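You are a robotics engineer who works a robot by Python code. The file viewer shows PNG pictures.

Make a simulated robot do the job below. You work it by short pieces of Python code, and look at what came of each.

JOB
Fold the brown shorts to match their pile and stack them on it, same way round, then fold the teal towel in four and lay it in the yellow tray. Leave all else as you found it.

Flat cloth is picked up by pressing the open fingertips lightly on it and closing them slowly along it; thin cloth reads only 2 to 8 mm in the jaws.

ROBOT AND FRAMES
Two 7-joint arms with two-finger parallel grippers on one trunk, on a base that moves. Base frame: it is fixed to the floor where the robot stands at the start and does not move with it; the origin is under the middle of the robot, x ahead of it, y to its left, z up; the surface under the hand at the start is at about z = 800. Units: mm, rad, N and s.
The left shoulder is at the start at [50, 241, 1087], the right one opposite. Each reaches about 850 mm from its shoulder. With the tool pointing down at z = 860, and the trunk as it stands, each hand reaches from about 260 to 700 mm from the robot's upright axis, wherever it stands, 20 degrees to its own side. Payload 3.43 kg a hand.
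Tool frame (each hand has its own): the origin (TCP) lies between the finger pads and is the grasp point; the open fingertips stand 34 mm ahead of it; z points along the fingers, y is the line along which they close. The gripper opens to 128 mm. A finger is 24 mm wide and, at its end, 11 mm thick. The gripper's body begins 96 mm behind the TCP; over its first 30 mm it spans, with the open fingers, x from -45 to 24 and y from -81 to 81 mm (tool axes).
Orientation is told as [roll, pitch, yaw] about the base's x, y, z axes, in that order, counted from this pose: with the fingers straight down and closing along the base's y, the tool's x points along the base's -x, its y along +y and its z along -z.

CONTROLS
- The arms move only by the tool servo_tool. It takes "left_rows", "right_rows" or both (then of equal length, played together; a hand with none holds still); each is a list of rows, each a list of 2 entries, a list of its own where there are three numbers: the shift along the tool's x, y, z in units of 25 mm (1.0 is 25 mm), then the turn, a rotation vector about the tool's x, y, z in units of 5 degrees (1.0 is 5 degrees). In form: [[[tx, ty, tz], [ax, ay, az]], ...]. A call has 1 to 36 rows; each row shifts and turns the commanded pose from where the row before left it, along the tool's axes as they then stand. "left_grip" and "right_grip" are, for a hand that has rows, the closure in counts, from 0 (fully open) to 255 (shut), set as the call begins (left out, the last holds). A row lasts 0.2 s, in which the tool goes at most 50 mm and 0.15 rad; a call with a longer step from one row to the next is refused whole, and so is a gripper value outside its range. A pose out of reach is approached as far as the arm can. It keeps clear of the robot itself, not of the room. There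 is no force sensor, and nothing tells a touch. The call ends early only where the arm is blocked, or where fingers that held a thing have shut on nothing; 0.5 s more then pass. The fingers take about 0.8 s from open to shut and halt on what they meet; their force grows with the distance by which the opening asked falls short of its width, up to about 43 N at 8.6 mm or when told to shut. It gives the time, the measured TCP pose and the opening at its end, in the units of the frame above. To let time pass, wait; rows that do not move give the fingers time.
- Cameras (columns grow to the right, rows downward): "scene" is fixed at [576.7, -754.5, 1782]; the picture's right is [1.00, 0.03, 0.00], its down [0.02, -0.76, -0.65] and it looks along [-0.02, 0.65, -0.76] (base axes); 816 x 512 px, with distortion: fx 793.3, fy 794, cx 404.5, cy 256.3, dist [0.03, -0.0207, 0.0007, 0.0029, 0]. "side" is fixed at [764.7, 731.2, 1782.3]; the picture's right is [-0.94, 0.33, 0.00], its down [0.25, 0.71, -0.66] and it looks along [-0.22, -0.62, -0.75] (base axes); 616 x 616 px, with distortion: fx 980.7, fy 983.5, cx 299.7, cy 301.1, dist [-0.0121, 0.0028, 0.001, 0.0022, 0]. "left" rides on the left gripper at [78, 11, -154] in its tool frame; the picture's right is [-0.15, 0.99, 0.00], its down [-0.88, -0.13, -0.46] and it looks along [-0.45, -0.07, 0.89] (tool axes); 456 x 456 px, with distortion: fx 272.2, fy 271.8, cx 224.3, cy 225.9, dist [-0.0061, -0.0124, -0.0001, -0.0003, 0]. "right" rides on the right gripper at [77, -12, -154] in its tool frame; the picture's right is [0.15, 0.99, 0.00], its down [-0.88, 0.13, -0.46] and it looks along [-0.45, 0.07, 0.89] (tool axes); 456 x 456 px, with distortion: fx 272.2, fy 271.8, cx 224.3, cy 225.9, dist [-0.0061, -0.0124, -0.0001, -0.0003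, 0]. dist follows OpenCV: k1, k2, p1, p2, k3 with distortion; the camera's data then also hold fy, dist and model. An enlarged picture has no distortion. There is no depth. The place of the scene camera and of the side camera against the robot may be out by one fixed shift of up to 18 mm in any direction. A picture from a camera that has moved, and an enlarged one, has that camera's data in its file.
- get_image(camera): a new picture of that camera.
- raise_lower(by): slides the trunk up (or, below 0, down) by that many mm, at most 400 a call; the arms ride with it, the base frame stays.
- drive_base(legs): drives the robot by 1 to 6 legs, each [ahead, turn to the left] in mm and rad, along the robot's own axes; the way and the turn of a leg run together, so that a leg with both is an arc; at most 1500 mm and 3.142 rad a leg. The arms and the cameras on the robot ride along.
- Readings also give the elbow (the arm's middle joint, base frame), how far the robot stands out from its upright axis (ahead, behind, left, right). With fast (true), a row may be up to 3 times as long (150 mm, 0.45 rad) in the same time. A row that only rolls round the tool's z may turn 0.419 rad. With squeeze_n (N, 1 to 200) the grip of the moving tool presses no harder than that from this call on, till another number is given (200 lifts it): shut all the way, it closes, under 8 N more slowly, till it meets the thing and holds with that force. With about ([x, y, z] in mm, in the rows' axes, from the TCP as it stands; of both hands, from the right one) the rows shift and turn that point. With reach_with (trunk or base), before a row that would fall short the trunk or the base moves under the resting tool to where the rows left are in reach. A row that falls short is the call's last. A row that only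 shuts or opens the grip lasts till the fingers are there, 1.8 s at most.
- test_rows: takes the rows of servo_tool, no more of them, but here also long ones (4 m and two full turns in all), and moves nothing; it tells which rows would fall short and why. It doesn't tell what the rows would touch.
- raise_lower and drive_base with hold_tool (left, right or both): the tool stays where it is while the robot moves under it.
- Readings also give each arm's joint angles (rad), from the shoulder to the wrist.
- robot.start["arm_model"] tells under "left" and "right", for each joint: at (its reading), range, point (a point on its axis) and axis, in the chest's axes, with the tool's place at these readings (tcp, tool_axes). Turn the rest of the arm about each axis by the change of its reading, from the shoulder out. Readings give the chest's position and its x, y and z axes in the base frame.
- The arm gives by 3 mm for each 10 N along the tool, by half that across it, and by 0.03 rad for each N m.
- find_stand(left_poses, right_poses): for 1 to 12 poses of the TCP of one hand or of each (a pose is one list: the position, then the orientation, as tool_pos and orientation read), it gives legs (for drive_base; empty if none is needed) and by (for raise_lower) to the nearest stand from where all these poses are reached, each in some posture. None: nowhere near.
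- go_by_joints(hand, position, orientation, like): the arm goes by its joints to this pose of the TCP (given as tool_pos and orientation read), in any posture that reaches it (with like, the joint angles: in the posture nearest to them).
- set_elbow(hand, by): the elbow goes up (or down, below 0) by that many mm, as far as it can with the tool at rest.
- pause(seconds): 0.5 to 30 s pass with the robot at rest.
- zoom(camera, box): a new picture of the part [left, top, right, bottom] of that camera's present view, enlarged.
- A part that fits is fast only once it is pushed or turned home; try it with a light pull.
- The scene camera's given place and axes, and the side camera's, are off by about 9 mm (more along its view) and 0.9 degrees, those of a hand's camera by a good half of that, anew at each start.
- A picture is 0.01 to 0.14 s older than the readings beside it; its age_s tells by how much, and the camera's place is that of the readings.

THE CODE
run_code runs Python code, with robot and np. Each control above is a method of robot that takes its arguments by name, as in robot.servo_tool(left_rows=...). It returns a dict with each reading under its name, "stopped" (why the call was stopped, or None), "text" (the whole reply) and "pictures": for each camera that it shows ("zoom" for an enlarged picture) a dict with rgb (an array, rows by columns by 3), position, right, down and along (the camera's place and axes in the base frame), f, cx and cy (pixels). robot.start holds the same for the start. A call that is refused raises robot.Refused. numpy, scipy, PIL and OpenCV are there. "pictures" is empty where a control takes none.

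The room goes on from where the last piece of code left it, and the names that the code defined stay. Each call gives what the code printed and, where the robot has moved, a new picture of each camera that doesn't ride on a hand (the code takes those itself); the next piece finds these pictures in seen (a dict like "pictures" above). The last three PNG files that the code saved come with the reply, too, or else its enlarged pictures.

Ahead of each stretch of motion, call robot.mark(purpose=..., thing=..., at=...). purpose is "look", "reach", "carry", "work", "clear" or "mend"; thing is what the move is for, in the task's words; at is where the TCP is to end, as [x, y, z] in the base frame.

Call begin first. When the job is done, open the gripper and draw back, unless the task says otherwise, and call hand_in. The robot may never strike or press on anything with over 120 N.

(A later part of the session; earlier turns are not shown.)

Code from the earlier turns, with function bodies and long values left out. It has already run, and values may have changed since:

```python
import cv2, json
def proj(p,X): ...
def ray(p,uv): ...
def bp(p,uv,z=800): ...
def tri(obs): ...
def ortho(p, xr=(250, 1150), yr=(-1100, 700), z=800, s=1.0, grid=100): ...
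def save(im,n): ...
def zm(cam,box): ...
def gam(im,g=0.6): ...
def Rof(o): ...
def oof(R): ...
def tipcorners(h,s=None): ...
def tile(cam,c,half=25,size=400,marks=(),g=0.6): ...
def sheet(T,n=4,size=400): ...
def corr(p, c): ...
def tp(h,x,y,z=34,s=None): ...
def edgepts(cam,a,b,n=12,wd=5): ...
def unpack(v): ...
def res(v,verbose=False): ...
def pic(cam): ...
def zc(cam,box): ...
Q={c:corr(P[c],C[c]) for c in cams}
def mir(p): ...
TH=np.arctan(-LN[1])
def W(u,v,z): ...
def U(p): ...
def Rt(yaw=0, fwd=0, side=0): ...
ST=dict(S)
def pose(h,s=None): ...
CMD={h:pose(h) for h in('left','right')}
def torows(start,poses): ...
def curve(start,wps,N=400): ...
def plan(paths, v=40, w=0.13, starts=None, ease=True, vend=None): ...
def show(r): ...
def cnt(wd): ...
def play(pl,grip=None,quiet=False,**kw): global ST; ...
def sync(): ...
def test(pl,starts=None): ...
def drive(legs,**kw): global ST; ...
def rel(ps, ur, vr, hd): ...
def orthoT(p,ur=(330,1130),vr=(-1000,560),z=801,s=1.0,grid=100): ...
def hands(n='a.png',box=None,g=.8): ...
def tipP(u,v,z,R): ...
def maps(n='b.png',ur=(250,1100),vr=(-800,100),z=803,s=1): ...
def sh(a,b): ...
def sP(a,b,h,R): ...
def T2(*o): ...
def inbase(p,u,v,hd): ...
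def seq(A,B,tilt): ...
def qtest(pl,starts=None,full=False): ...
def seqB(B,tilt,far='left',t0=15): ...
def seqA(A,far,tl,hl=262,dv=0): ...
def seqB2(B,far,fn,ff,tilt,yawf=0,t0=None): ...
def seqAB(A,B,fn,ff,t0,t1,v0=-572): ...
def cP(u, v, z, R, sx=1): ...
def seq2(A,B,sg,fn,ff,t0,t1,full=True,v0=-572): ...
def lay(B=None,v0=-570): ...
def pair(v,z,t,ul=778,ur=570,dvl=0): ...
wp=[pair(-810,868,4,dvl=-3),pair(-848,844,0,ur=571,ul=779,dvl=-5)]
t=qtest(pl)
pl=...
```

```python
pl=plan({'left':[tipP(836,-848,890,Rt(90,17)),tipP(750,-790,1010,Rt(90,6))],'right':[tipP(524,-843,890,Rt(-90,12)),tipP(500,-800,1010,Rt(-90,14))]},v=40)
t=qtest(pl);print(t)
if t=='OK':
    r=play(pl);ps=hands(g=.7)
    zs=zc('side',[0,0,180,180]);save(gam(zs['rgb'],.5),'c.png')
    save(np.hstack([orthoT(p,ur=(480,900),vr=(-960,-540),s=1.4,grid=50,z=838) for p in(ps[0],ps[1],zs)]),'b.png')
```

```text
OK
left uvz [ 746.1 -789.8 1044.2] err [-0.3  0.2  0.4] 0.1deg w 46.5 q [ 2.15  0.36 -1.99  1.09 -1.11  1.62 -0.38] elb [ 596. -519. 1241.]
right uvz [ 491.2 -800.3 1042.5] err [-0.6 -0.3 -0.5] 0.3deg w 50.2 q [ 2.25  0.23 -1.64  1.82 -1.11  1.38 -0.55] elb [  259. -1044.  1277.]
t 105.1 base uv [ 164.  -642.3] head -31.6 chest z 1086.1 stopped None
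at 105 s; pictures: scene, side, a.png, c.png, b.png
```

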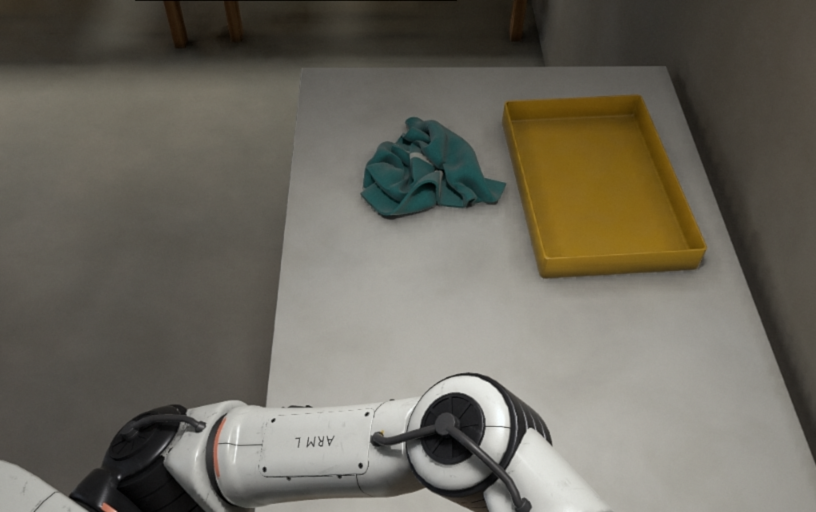

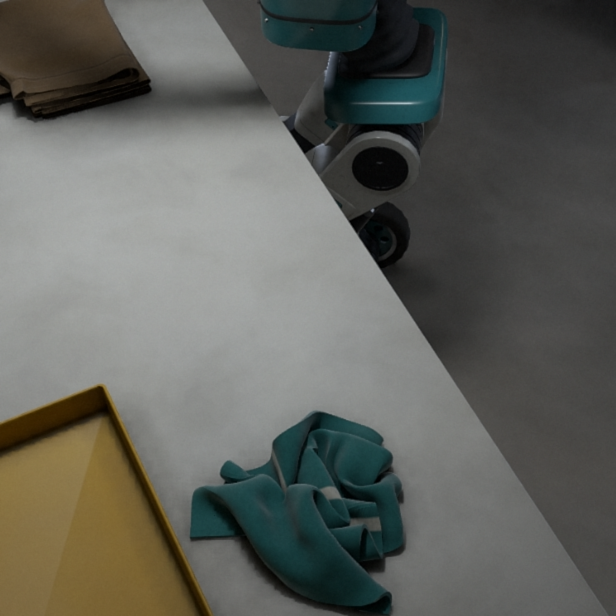

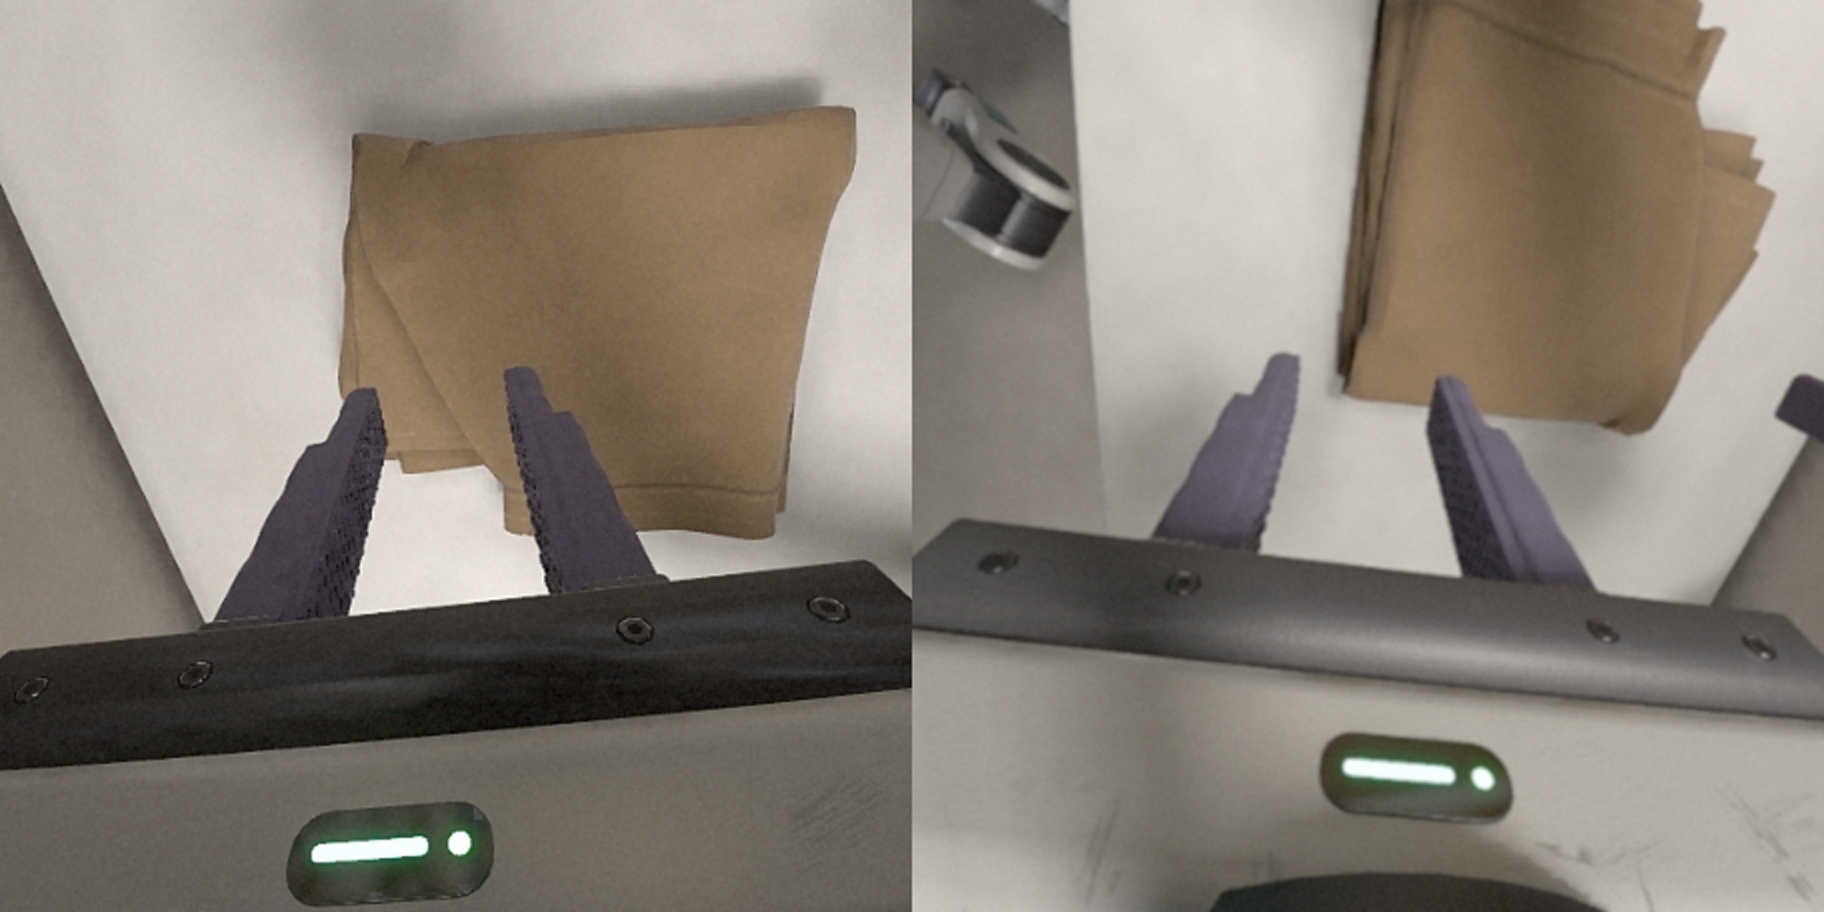

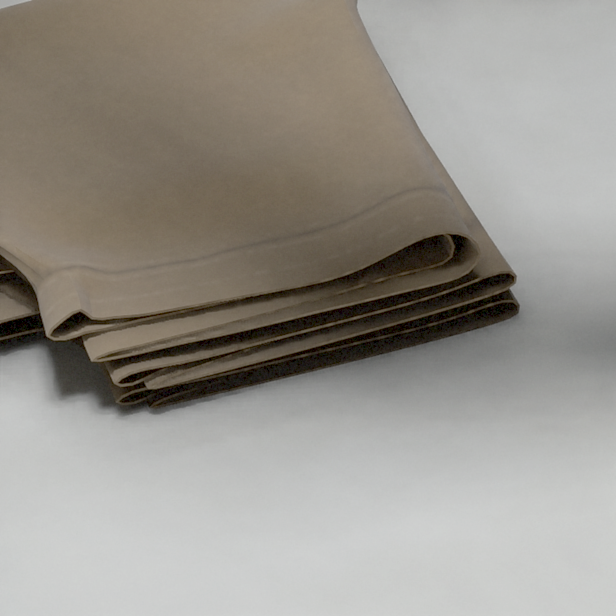

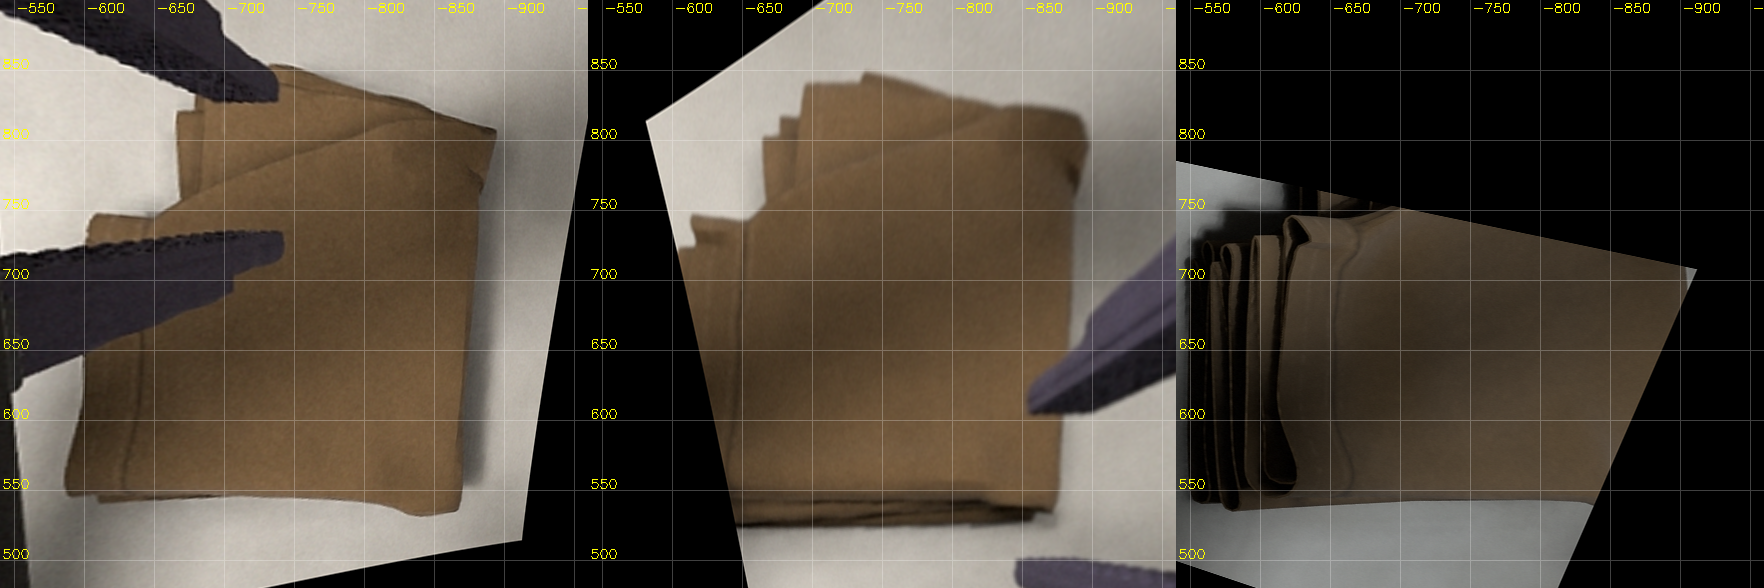

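```python
a=zc('left',[150,50,370,270]);b=zc('right',[200,0,440,240])
save(cv2.resize(gam(np.hstack([a['rgb'],b['rgb']]),.7),None,fx=2,fy=2,interpolation=cv2.INTER_CUBIC),'a.png')
TS1=zc('scene',[345,105,525,225]);TS2=zc('side',[180,390,420,616])
save(cv2.resize(gam(TS1['rgb'],.55),None,fx=2,fy=2,interpolation=cv2.INTER_CUBIC),'b.png')
save(cv2.resize(gam(TS2['rgb'],.55),None,fx=2,fy=2,interpolation=cv2.INTER_CUBIC),'c.png')
```

```text
at 105 s; pictures: a.png, b.png, c.png
```

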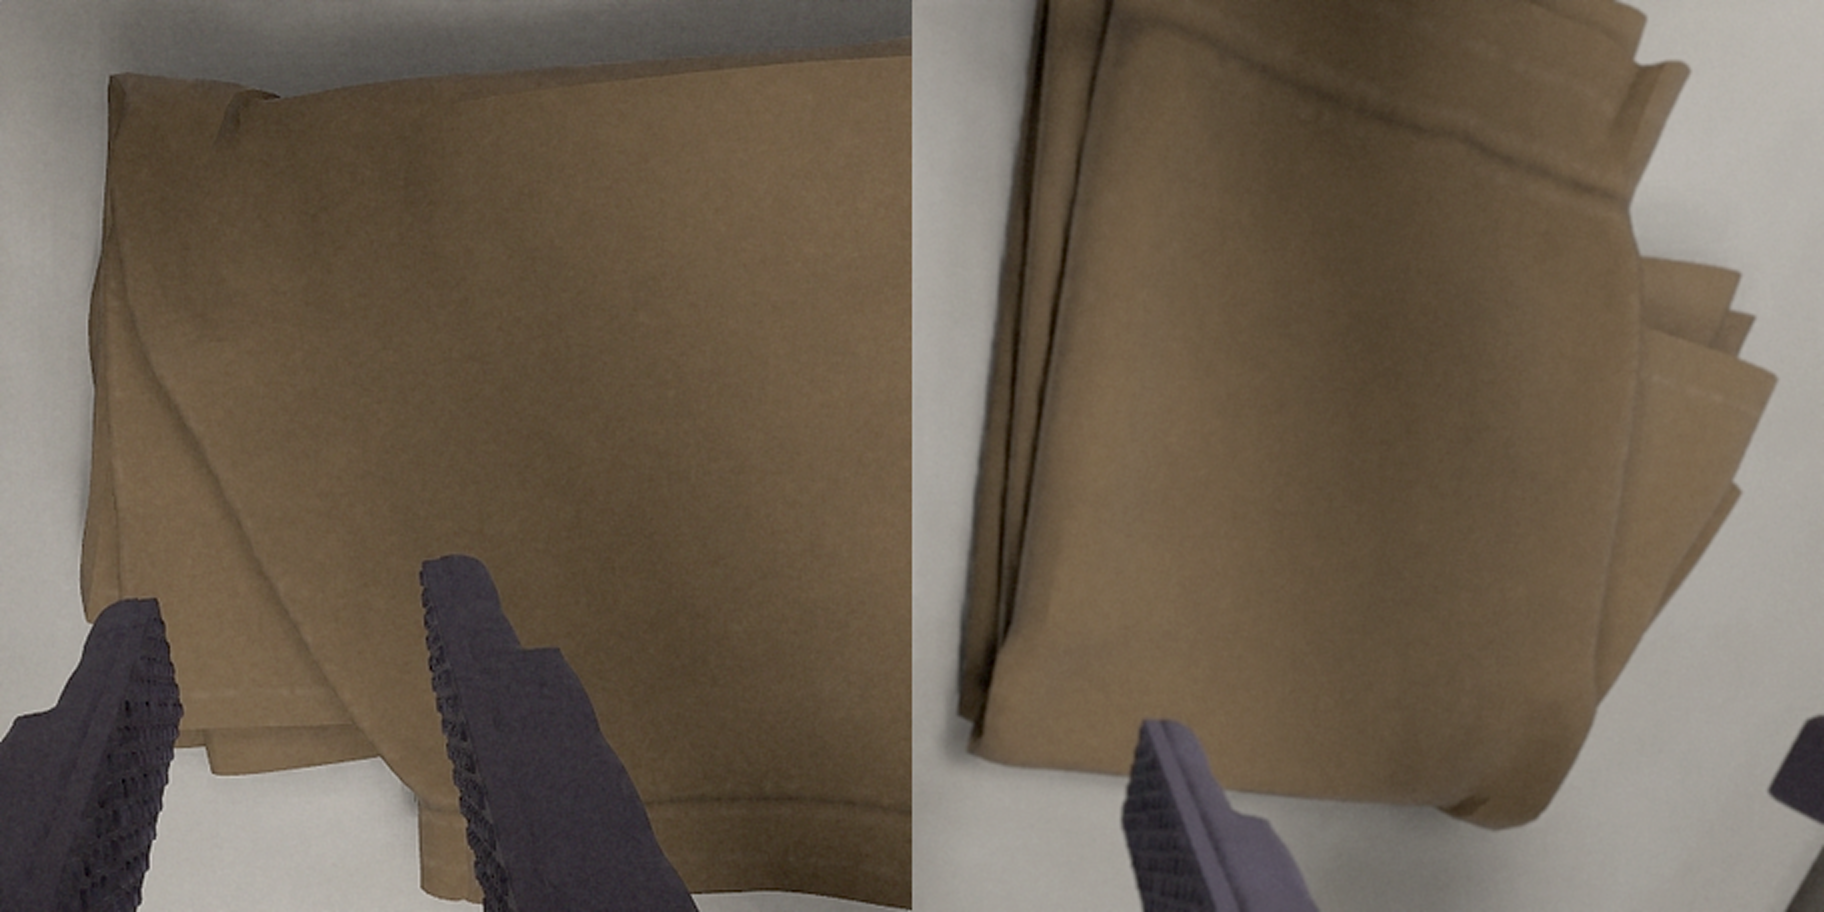

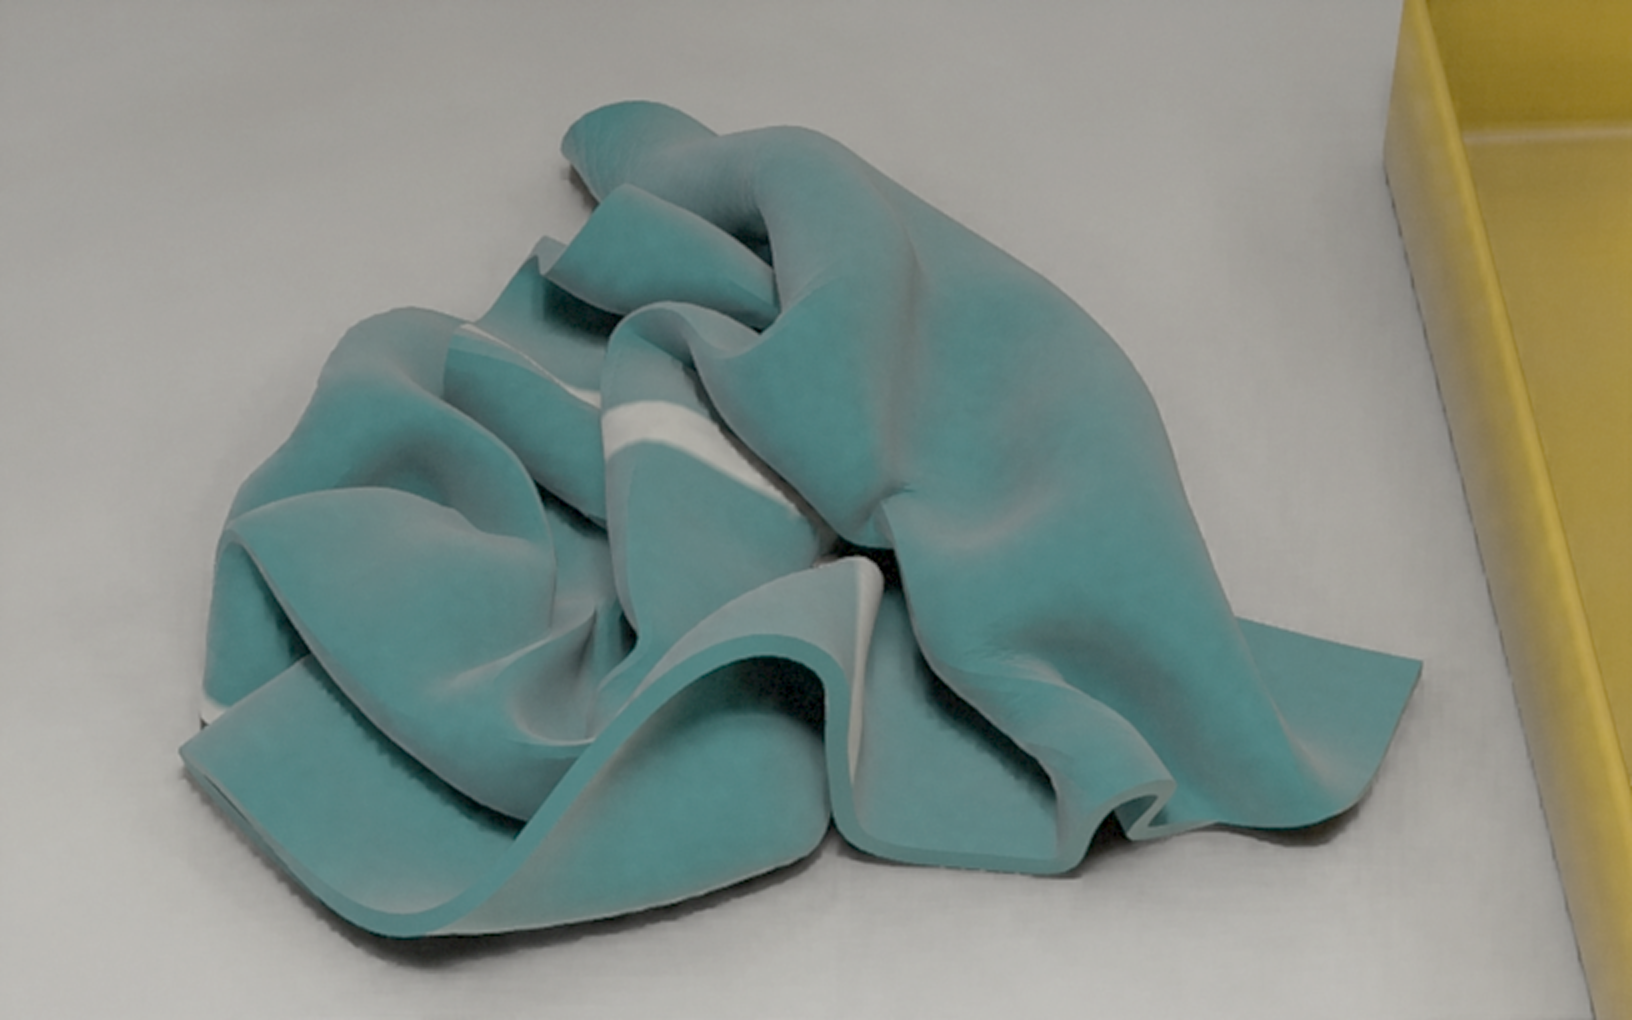

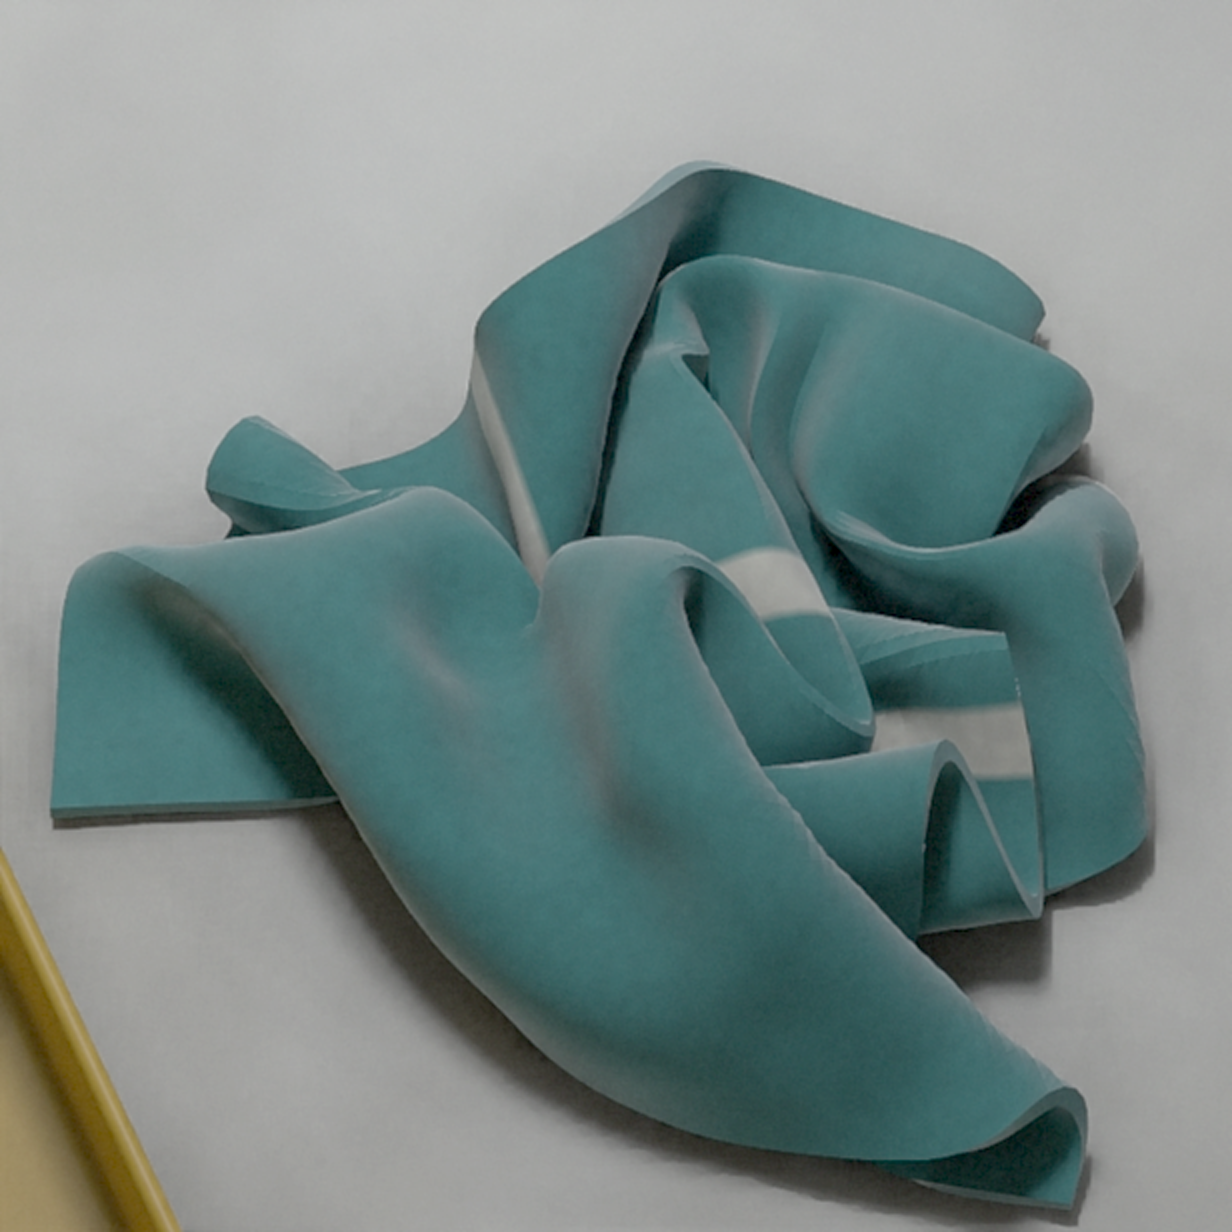

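```python
print('C',T2((TS1,(181/2,751/2)),(TS2,(1045/2,314/2))),'A',T2((TS1,(1422/2,661/2)),(TS2,(50/2,807/2))))
hd=ST['robot x, y, heading'][2]-TH
robot.mark(purpose='reach',thing='teal towel',at=W(720,175,835).tolist())
drive([[-130,-np.pi/2-hd],[-725,0],[0,np.radians(68)]])
ps=hands(g=.7)
```

```text
C (array([485.6, 154.2, 805.8]), array([0.3, 0.3])) A (array([734.1, 180.1, 803.2]), array([0.1, 0.1]))
left uvz [ 696.4  150.1 1043.4] err [0. 0. 0.] 0.0deg w 46.5 q [ 2.14  0.36 -1.99  1.09 -1.11  1.62 -0.38] elb [ 501.  391. 1241.]
right uvz [ 446.7   95.3 1042. ] err [0. 0. 0.] 0.0deg w 50.2 q [ 2.25  0.23 -1.63  1.82 -1.12  1.38 -0.55] elb [ 260. -186. 1277.]
t 114.6 base uv [ 99.1 192.3] head -21.4 chest z 1086.2 stopped None
at 115 s; pictures: scene, side, a.png
```

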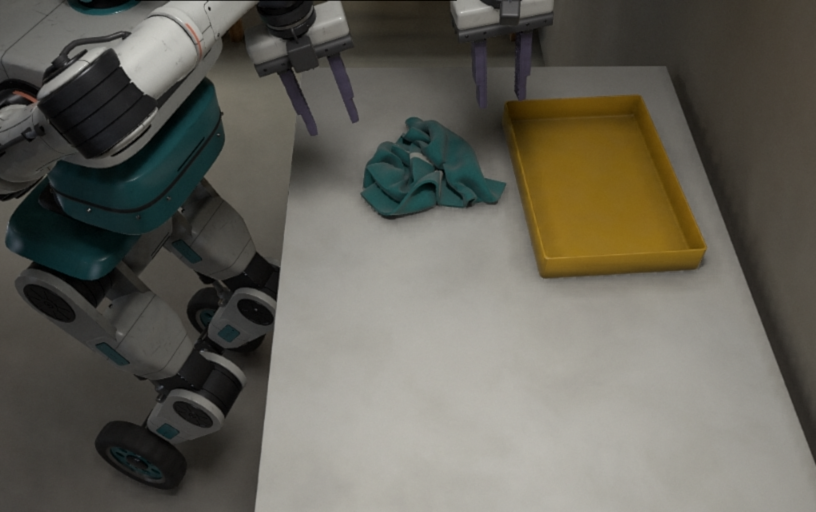

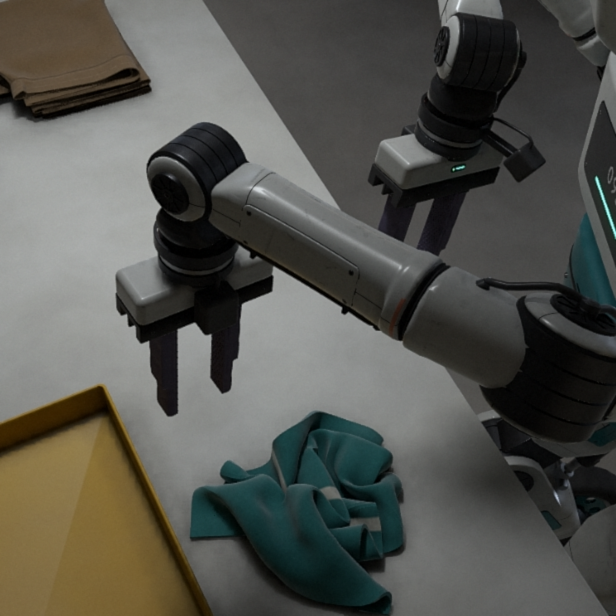

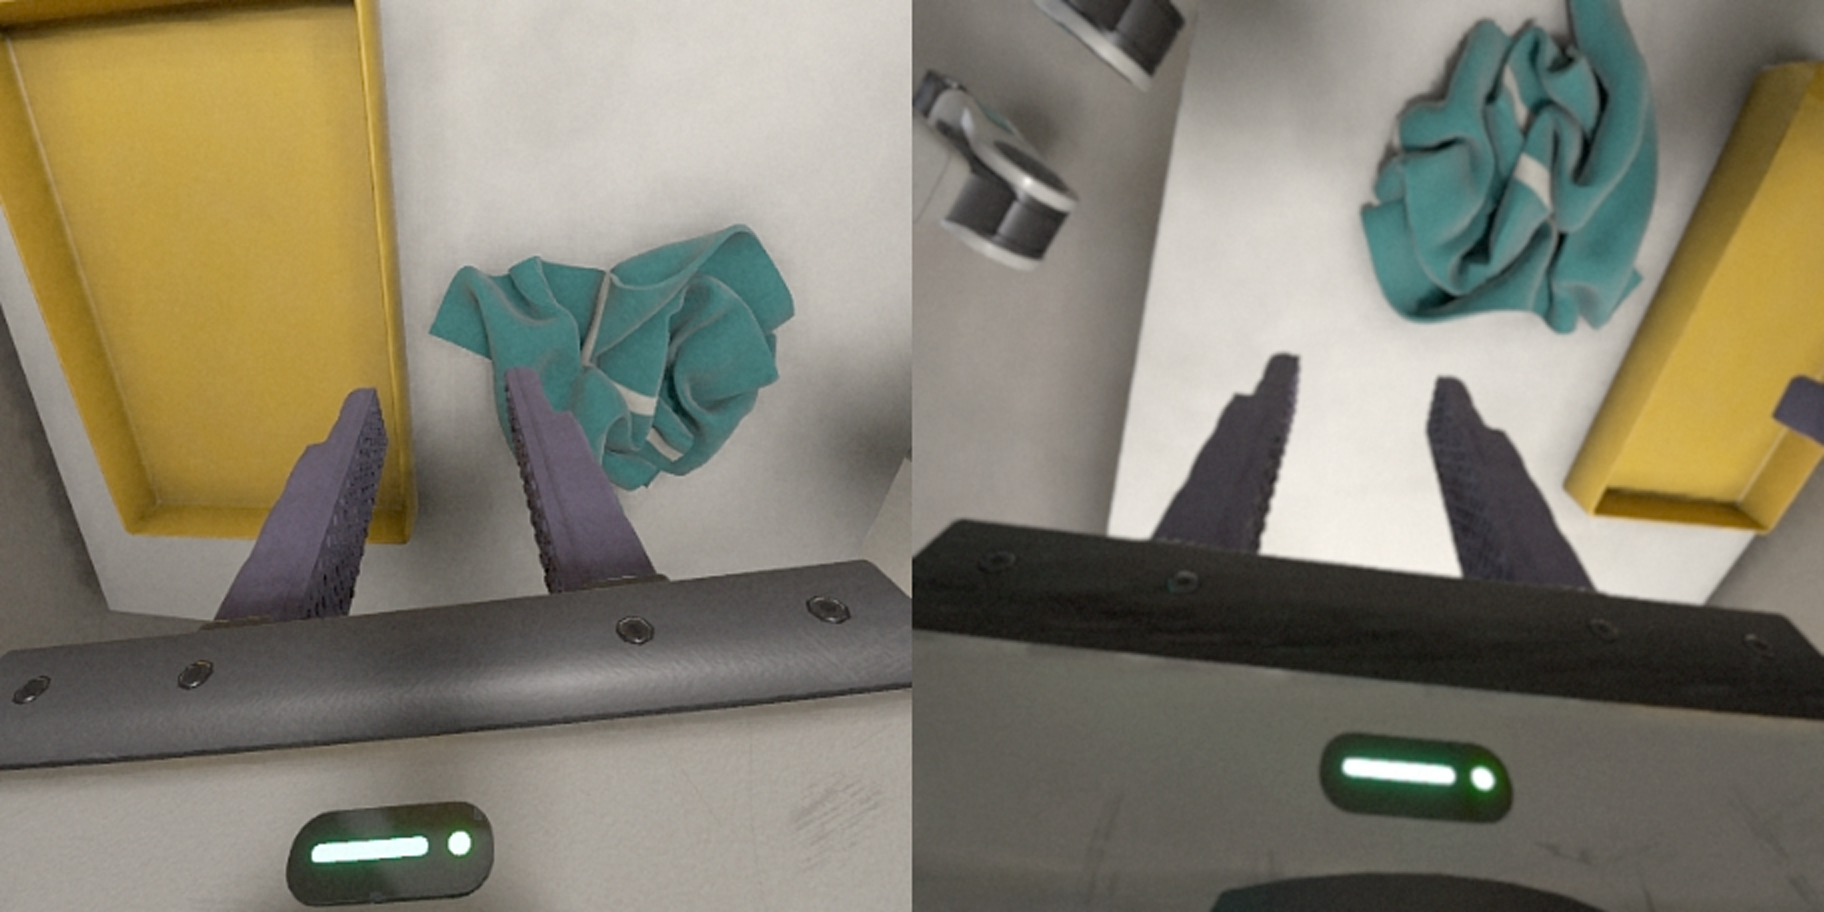

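```python
TL1=zc('left',[200,80,410,290]);TR1=zc('right',[210,0,390,180]);TR2=zc('right',[215,70,295,150]);TL2=zc('left',[195,110,295,210])
save(cv2.resize(gam(np.hstack([TL1['rgb'],TR1['rgb']]),.65),None,fx=2,fy=2,interpolation=cv2.INTER_CUBIC),'a.png')
save(gam(np.hstack([orthoT(TL2,ur=(640,800),vr=(100,260),s=5,grid=20,z=804),orthoT(TR2,ur=(450,610),vr=(70,230),s=5,grid=20,z=805)]),.7),'b.png')
PLt=ps[0]
print('tray rim',T2((Q['scene'],(541,259)),(Q['side'],(102,385))))
for z in(800,850): print(z,U(bp(Q['scene'],[(541,259),(706,249),(641,96),(505,102)],z)))
print('tray foot',U(bp(Q['scene'],[(542,277),(700,268)],800)))
```

```text
tray rim (array([765.2, -23.1, 845. ]), array([4., 4.]))
800 [[ 772.517   14.341  800.   ]
 [1036.951   32.92   800.   ]
 [1012.394  412.211  800.   ]
 [ 753.326  396.719  800.   ]]
850 [[ 760.031  -26.713  850.   ]
 [1010.747   -9.099  850.   ]
 [ 987.464  350.517  850.   ]
 [ 741.836  335.828  850.   ]]
tray foot [[ 769.446  -21.642  800.   ]
 [1017.544   -5.668  800.   ]]
at 115 s; pictures: a.png, b.png
```

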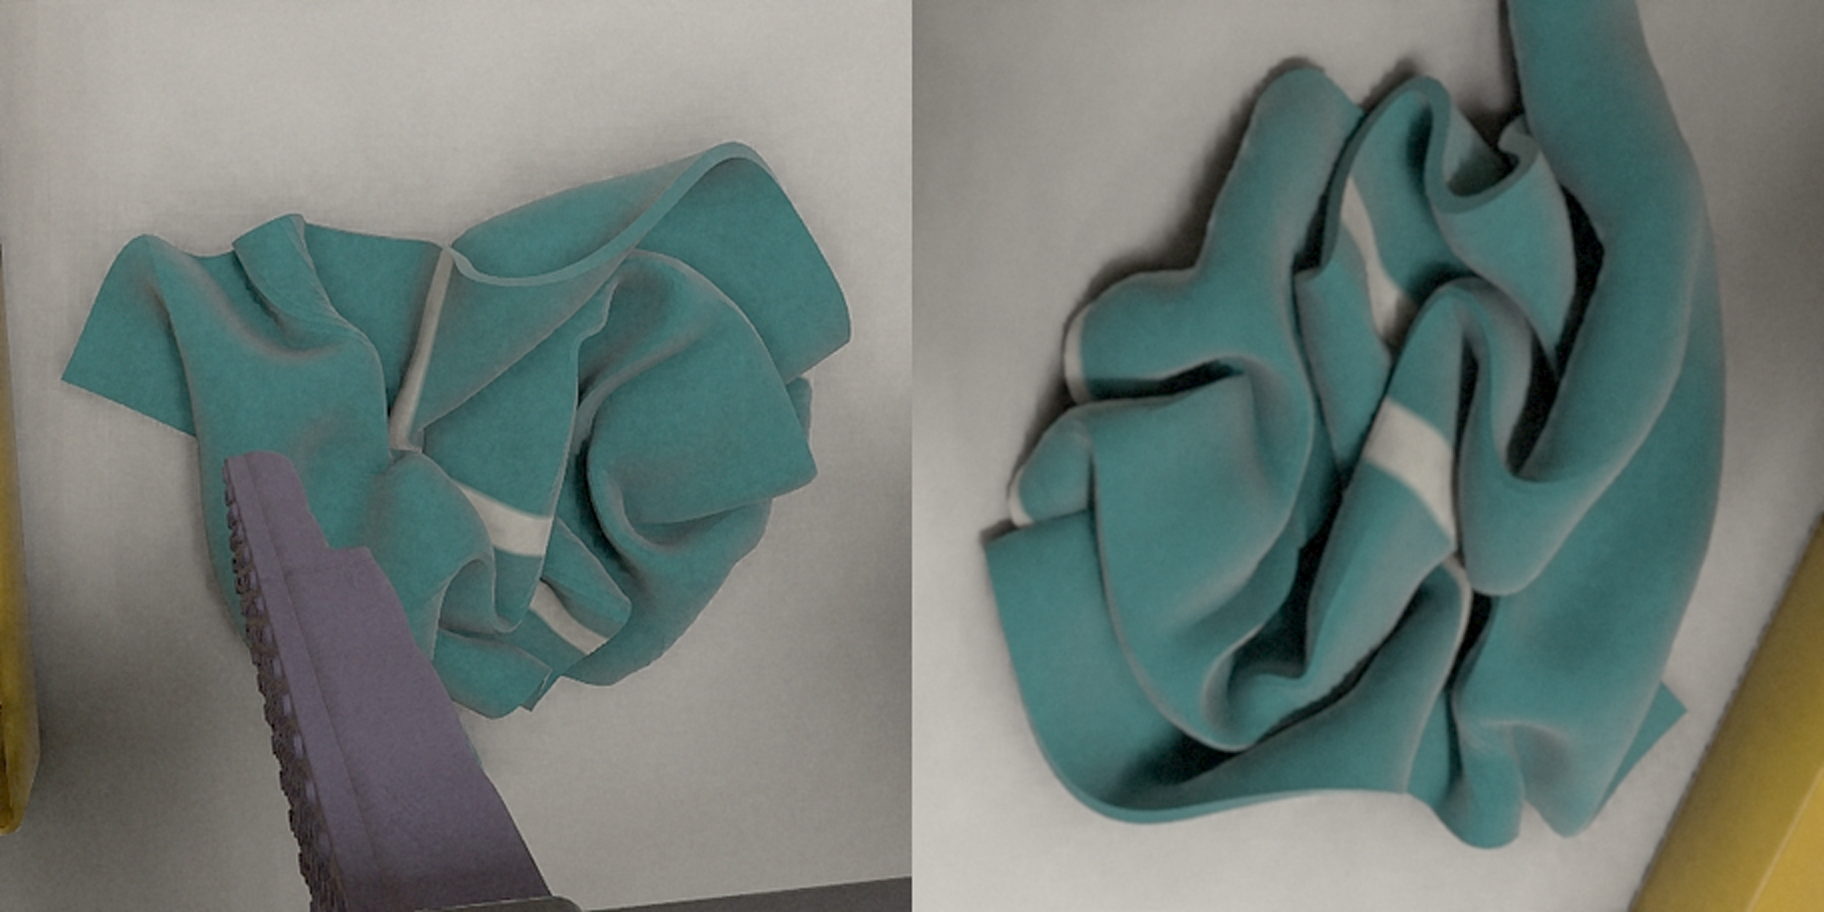

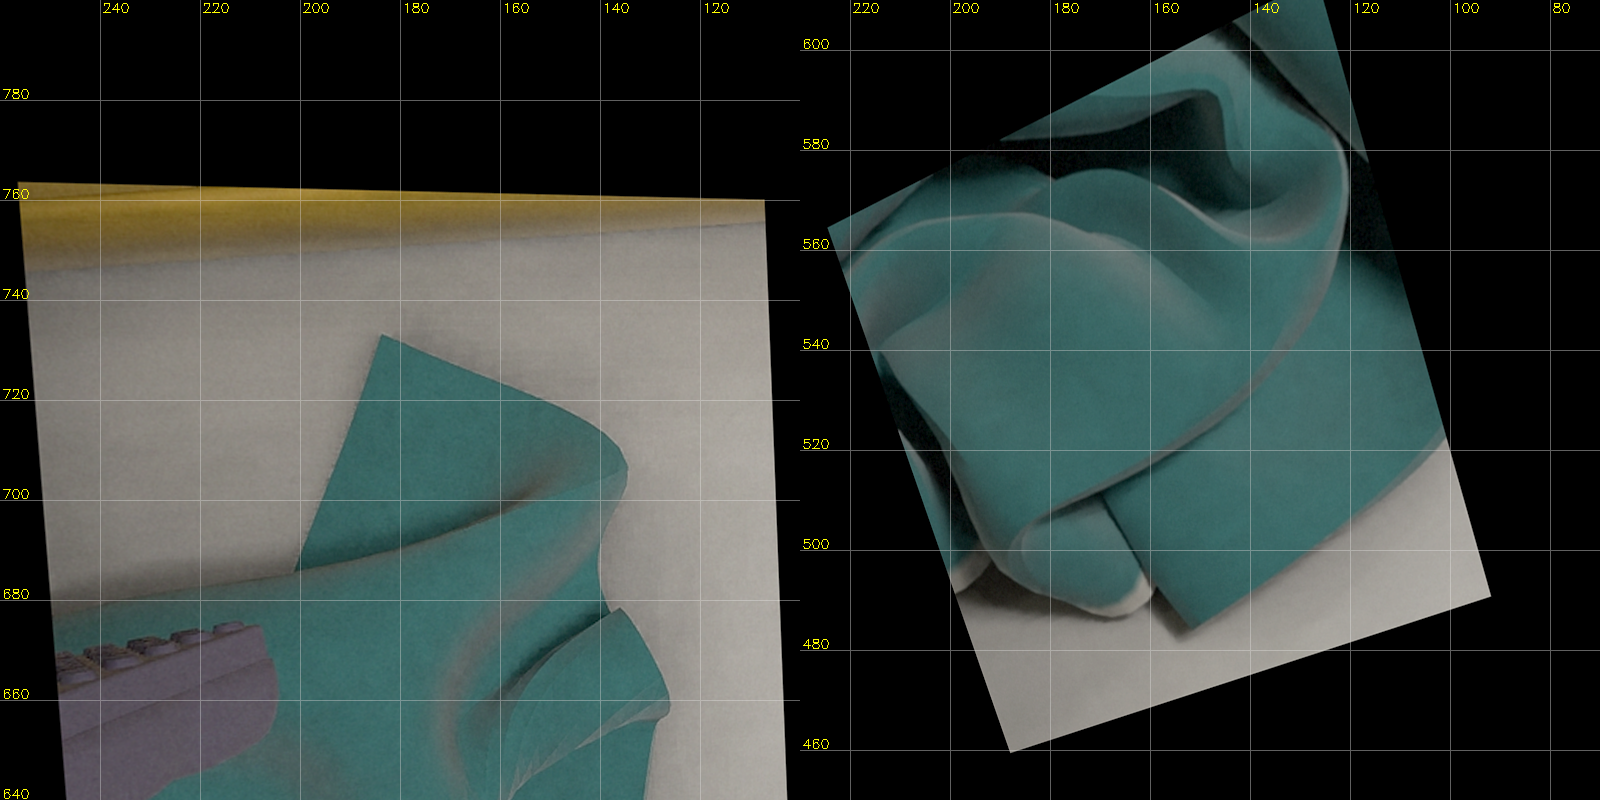

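```python
cA=np.array([733.5,182.]);eA1=np.array([-.36,-.93]);eA2=np.array([-.93,.36])
cC=np.array([484.5,152.]);eC1=np.array([.62,-.79]);eC2=np.array([.79,.62])
gA=cA+13*eA1+9*eA2;gC=cC+24*eC1+8*eC2;print(gA,gC)
RA=Rt(159,3,-4);RC=Rt(-142)
pl=plan({'left':[tipP(*gA,900,RA),tipP(*gA,862,RA)],'right':[tipP(*gC,900,RC),tipP(*gC,862,RC)]},v=30)
t=qtest(pl);print(t,qtest(plan({'left':[tipP(*gA,900,RA),tipP(*gA,801,RA)],'right':[tipP(*gC,900,RC),tipP(*gC,801,RC)]})))
if t=='OK':
    r=play(pl,grip={'left':cnt(39),'right':cnt(39)});ps=hands(g=.65,box=[110,80,340,310])
    save(gam(np.hstack([orthoT(ps[0],ur=(640,800),vr=(100,260),s=5,grid=20,z=804),orthoT(ps[1],ur=(450,610),vr=(70,230),s=5,grid=20,z=805)]),.7),'b.png')
```

```text
[720.45 173.15] [505.7 138. ]
OK OK
left uvz [718.5 175.8 895.9] err [-0.2  0.3  0. ] 0.2deg w 39.4 q [ 1.98  0.49 -2.15  1.24 -1.1   1.27  0.6 ] elb [ 525.  424. 1187.]
right uvz [505.8 138.1 897. ] err [0.1 0.1 1. ] 0.3deg w 39.1 q [ 2.05 -0.14 -1.96  1.41 -1.    1.24  0.33] elb [ 333.  -93. 1219.]
t 118.0 base uv [ 99.2 192.4] head -21.4 chest z 1086.2 stopped None
at 118 s; pictures: scene, side, a.png, b.png
```

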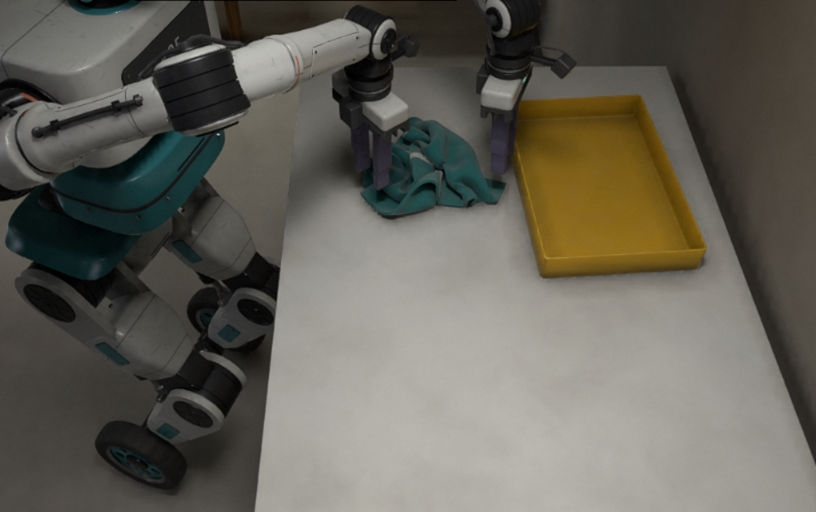

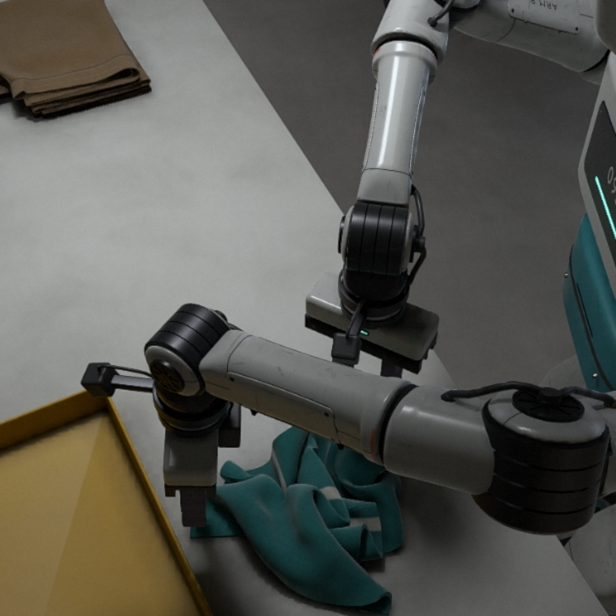

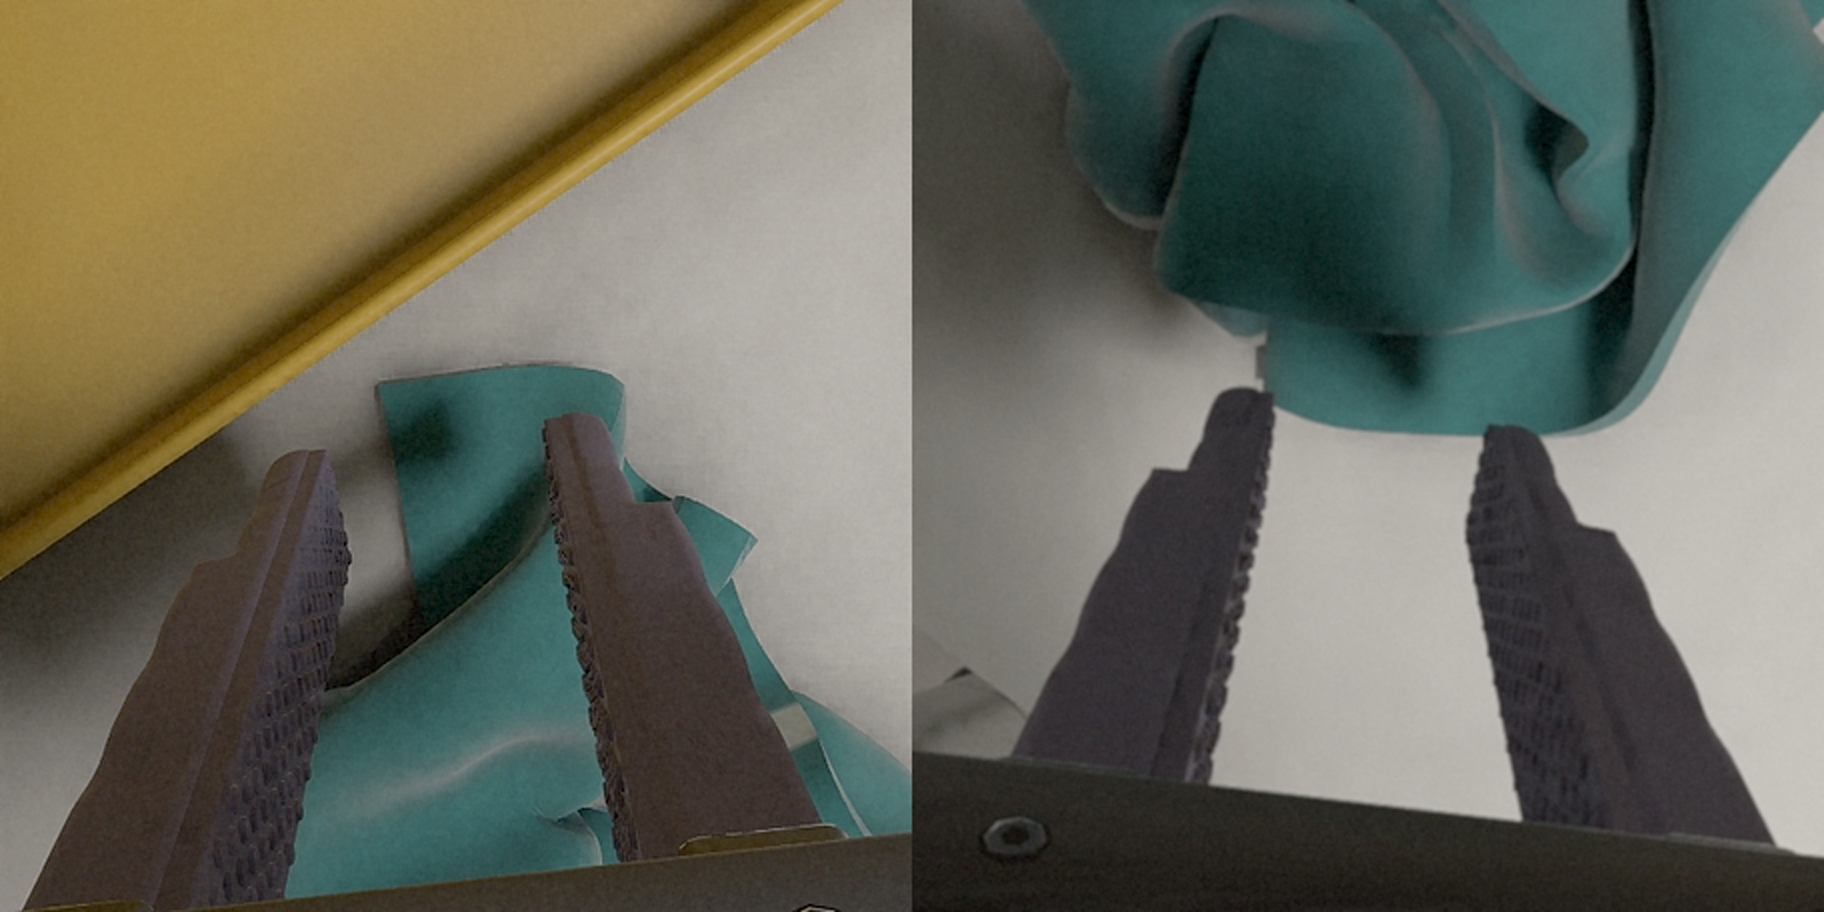

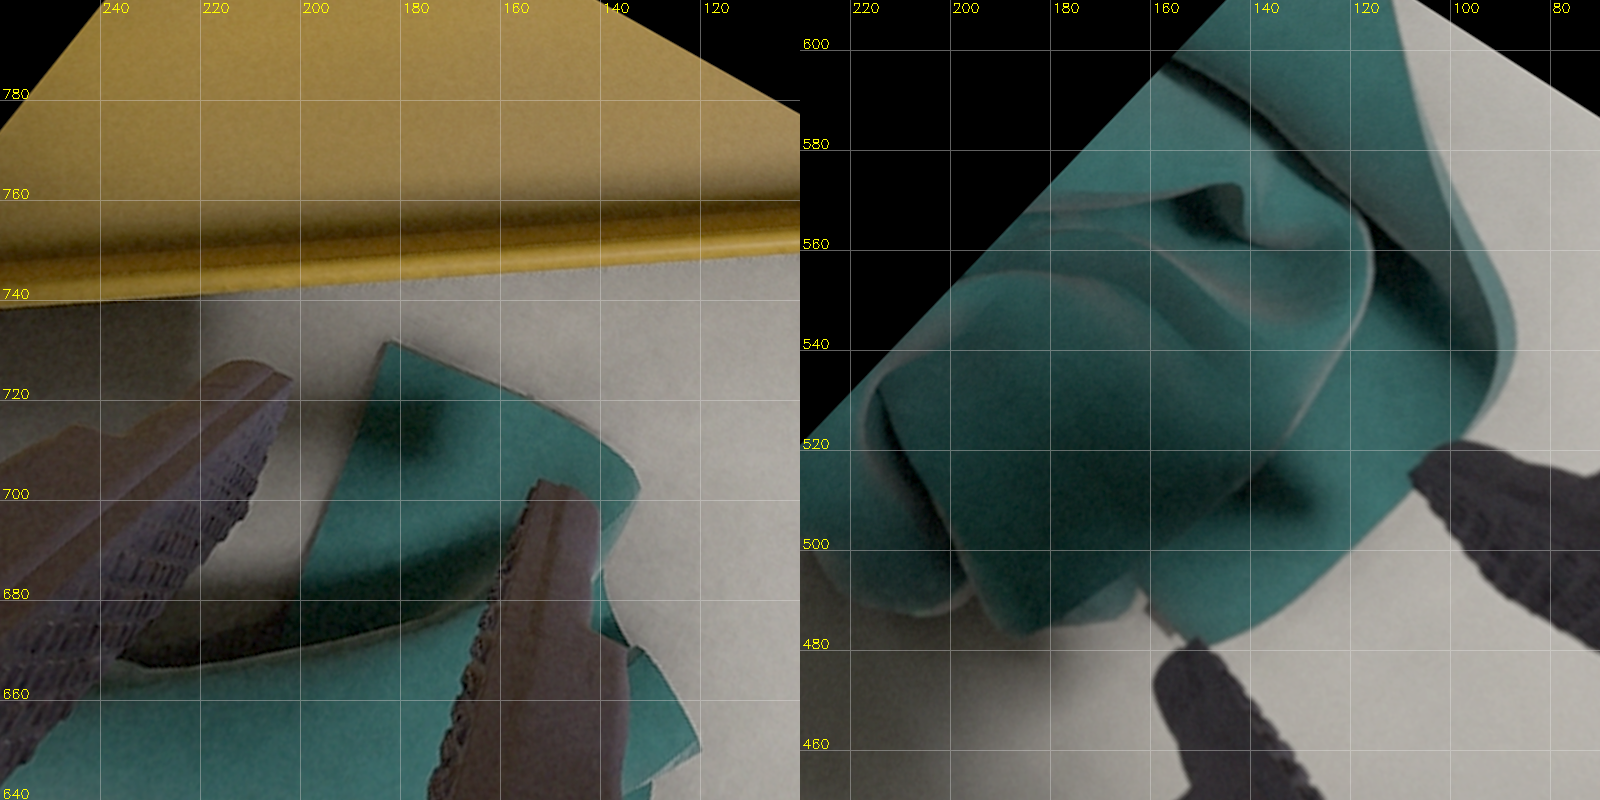

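```python
gA=gA+np.array([-1.5,0]);gC=cC+24*eC1+7*eC2
r=play(plan({'left':[tipP(*gA,801,RA)],'right':[tipP(*gC,801.5,RC)]},v=18))
ps=hands('b.png',g=.6,box=[140,120,310,290])
r=play({h:[CMD[h]]*6 for h in('left','right')},grip={'left':255,'right':255},squeeze_n=30)
ps=hands(g=.6,box=[140,120,310,290])
save(gam(cv2.resize(zc('scene',[345,115,525,228])['rgb'],None,fx=1.5,fy=1.5),.55),'c.png')
```

```text
left uvz [717.  175.5 837.6] err [-0.2  0.   2.7] 0.1deg w 39.4 q [ 1.88  0.49 -2.17  1.26 -1.16  1.16  0.63] elb [ 533.  422. 1161.]
right uvz [505.  137.7 840. ] err [0.1 0.3 4.5] 0.5deg w 39.1 q [ 1.96 -0.16 -2.04  1.43 -1.08  1.13  0.36] elb [ 345.  -90. 1192.]
t 119.3 base uv [ 99.2 192.4] head -21.4 chest z 1086.5 stopped None
left uvz [717.3 175.3 838.2] err [ 0.1 -0.2  3.3] 0.3deg w 4.7 q [ 1.88  0.49 -2.17  1.25 -1.16  1.16  0.62] elb [ 533.  423. 1160.]
right uvz [505.2 137.4 839.9] err [0.3 0.  4.4] 0.2deg w 9.0 q [ 1.95 -0.17 -2.04  1.42 -1.08  1.14  0.35] elb [ 346.  -90. 1190.]
t 123.0 base uv [ 99.2 192.4] head -21.4 chest z 1086.3 stopped None
at 123 s; pictures: scene, side, b.png, a.png, c.png
```

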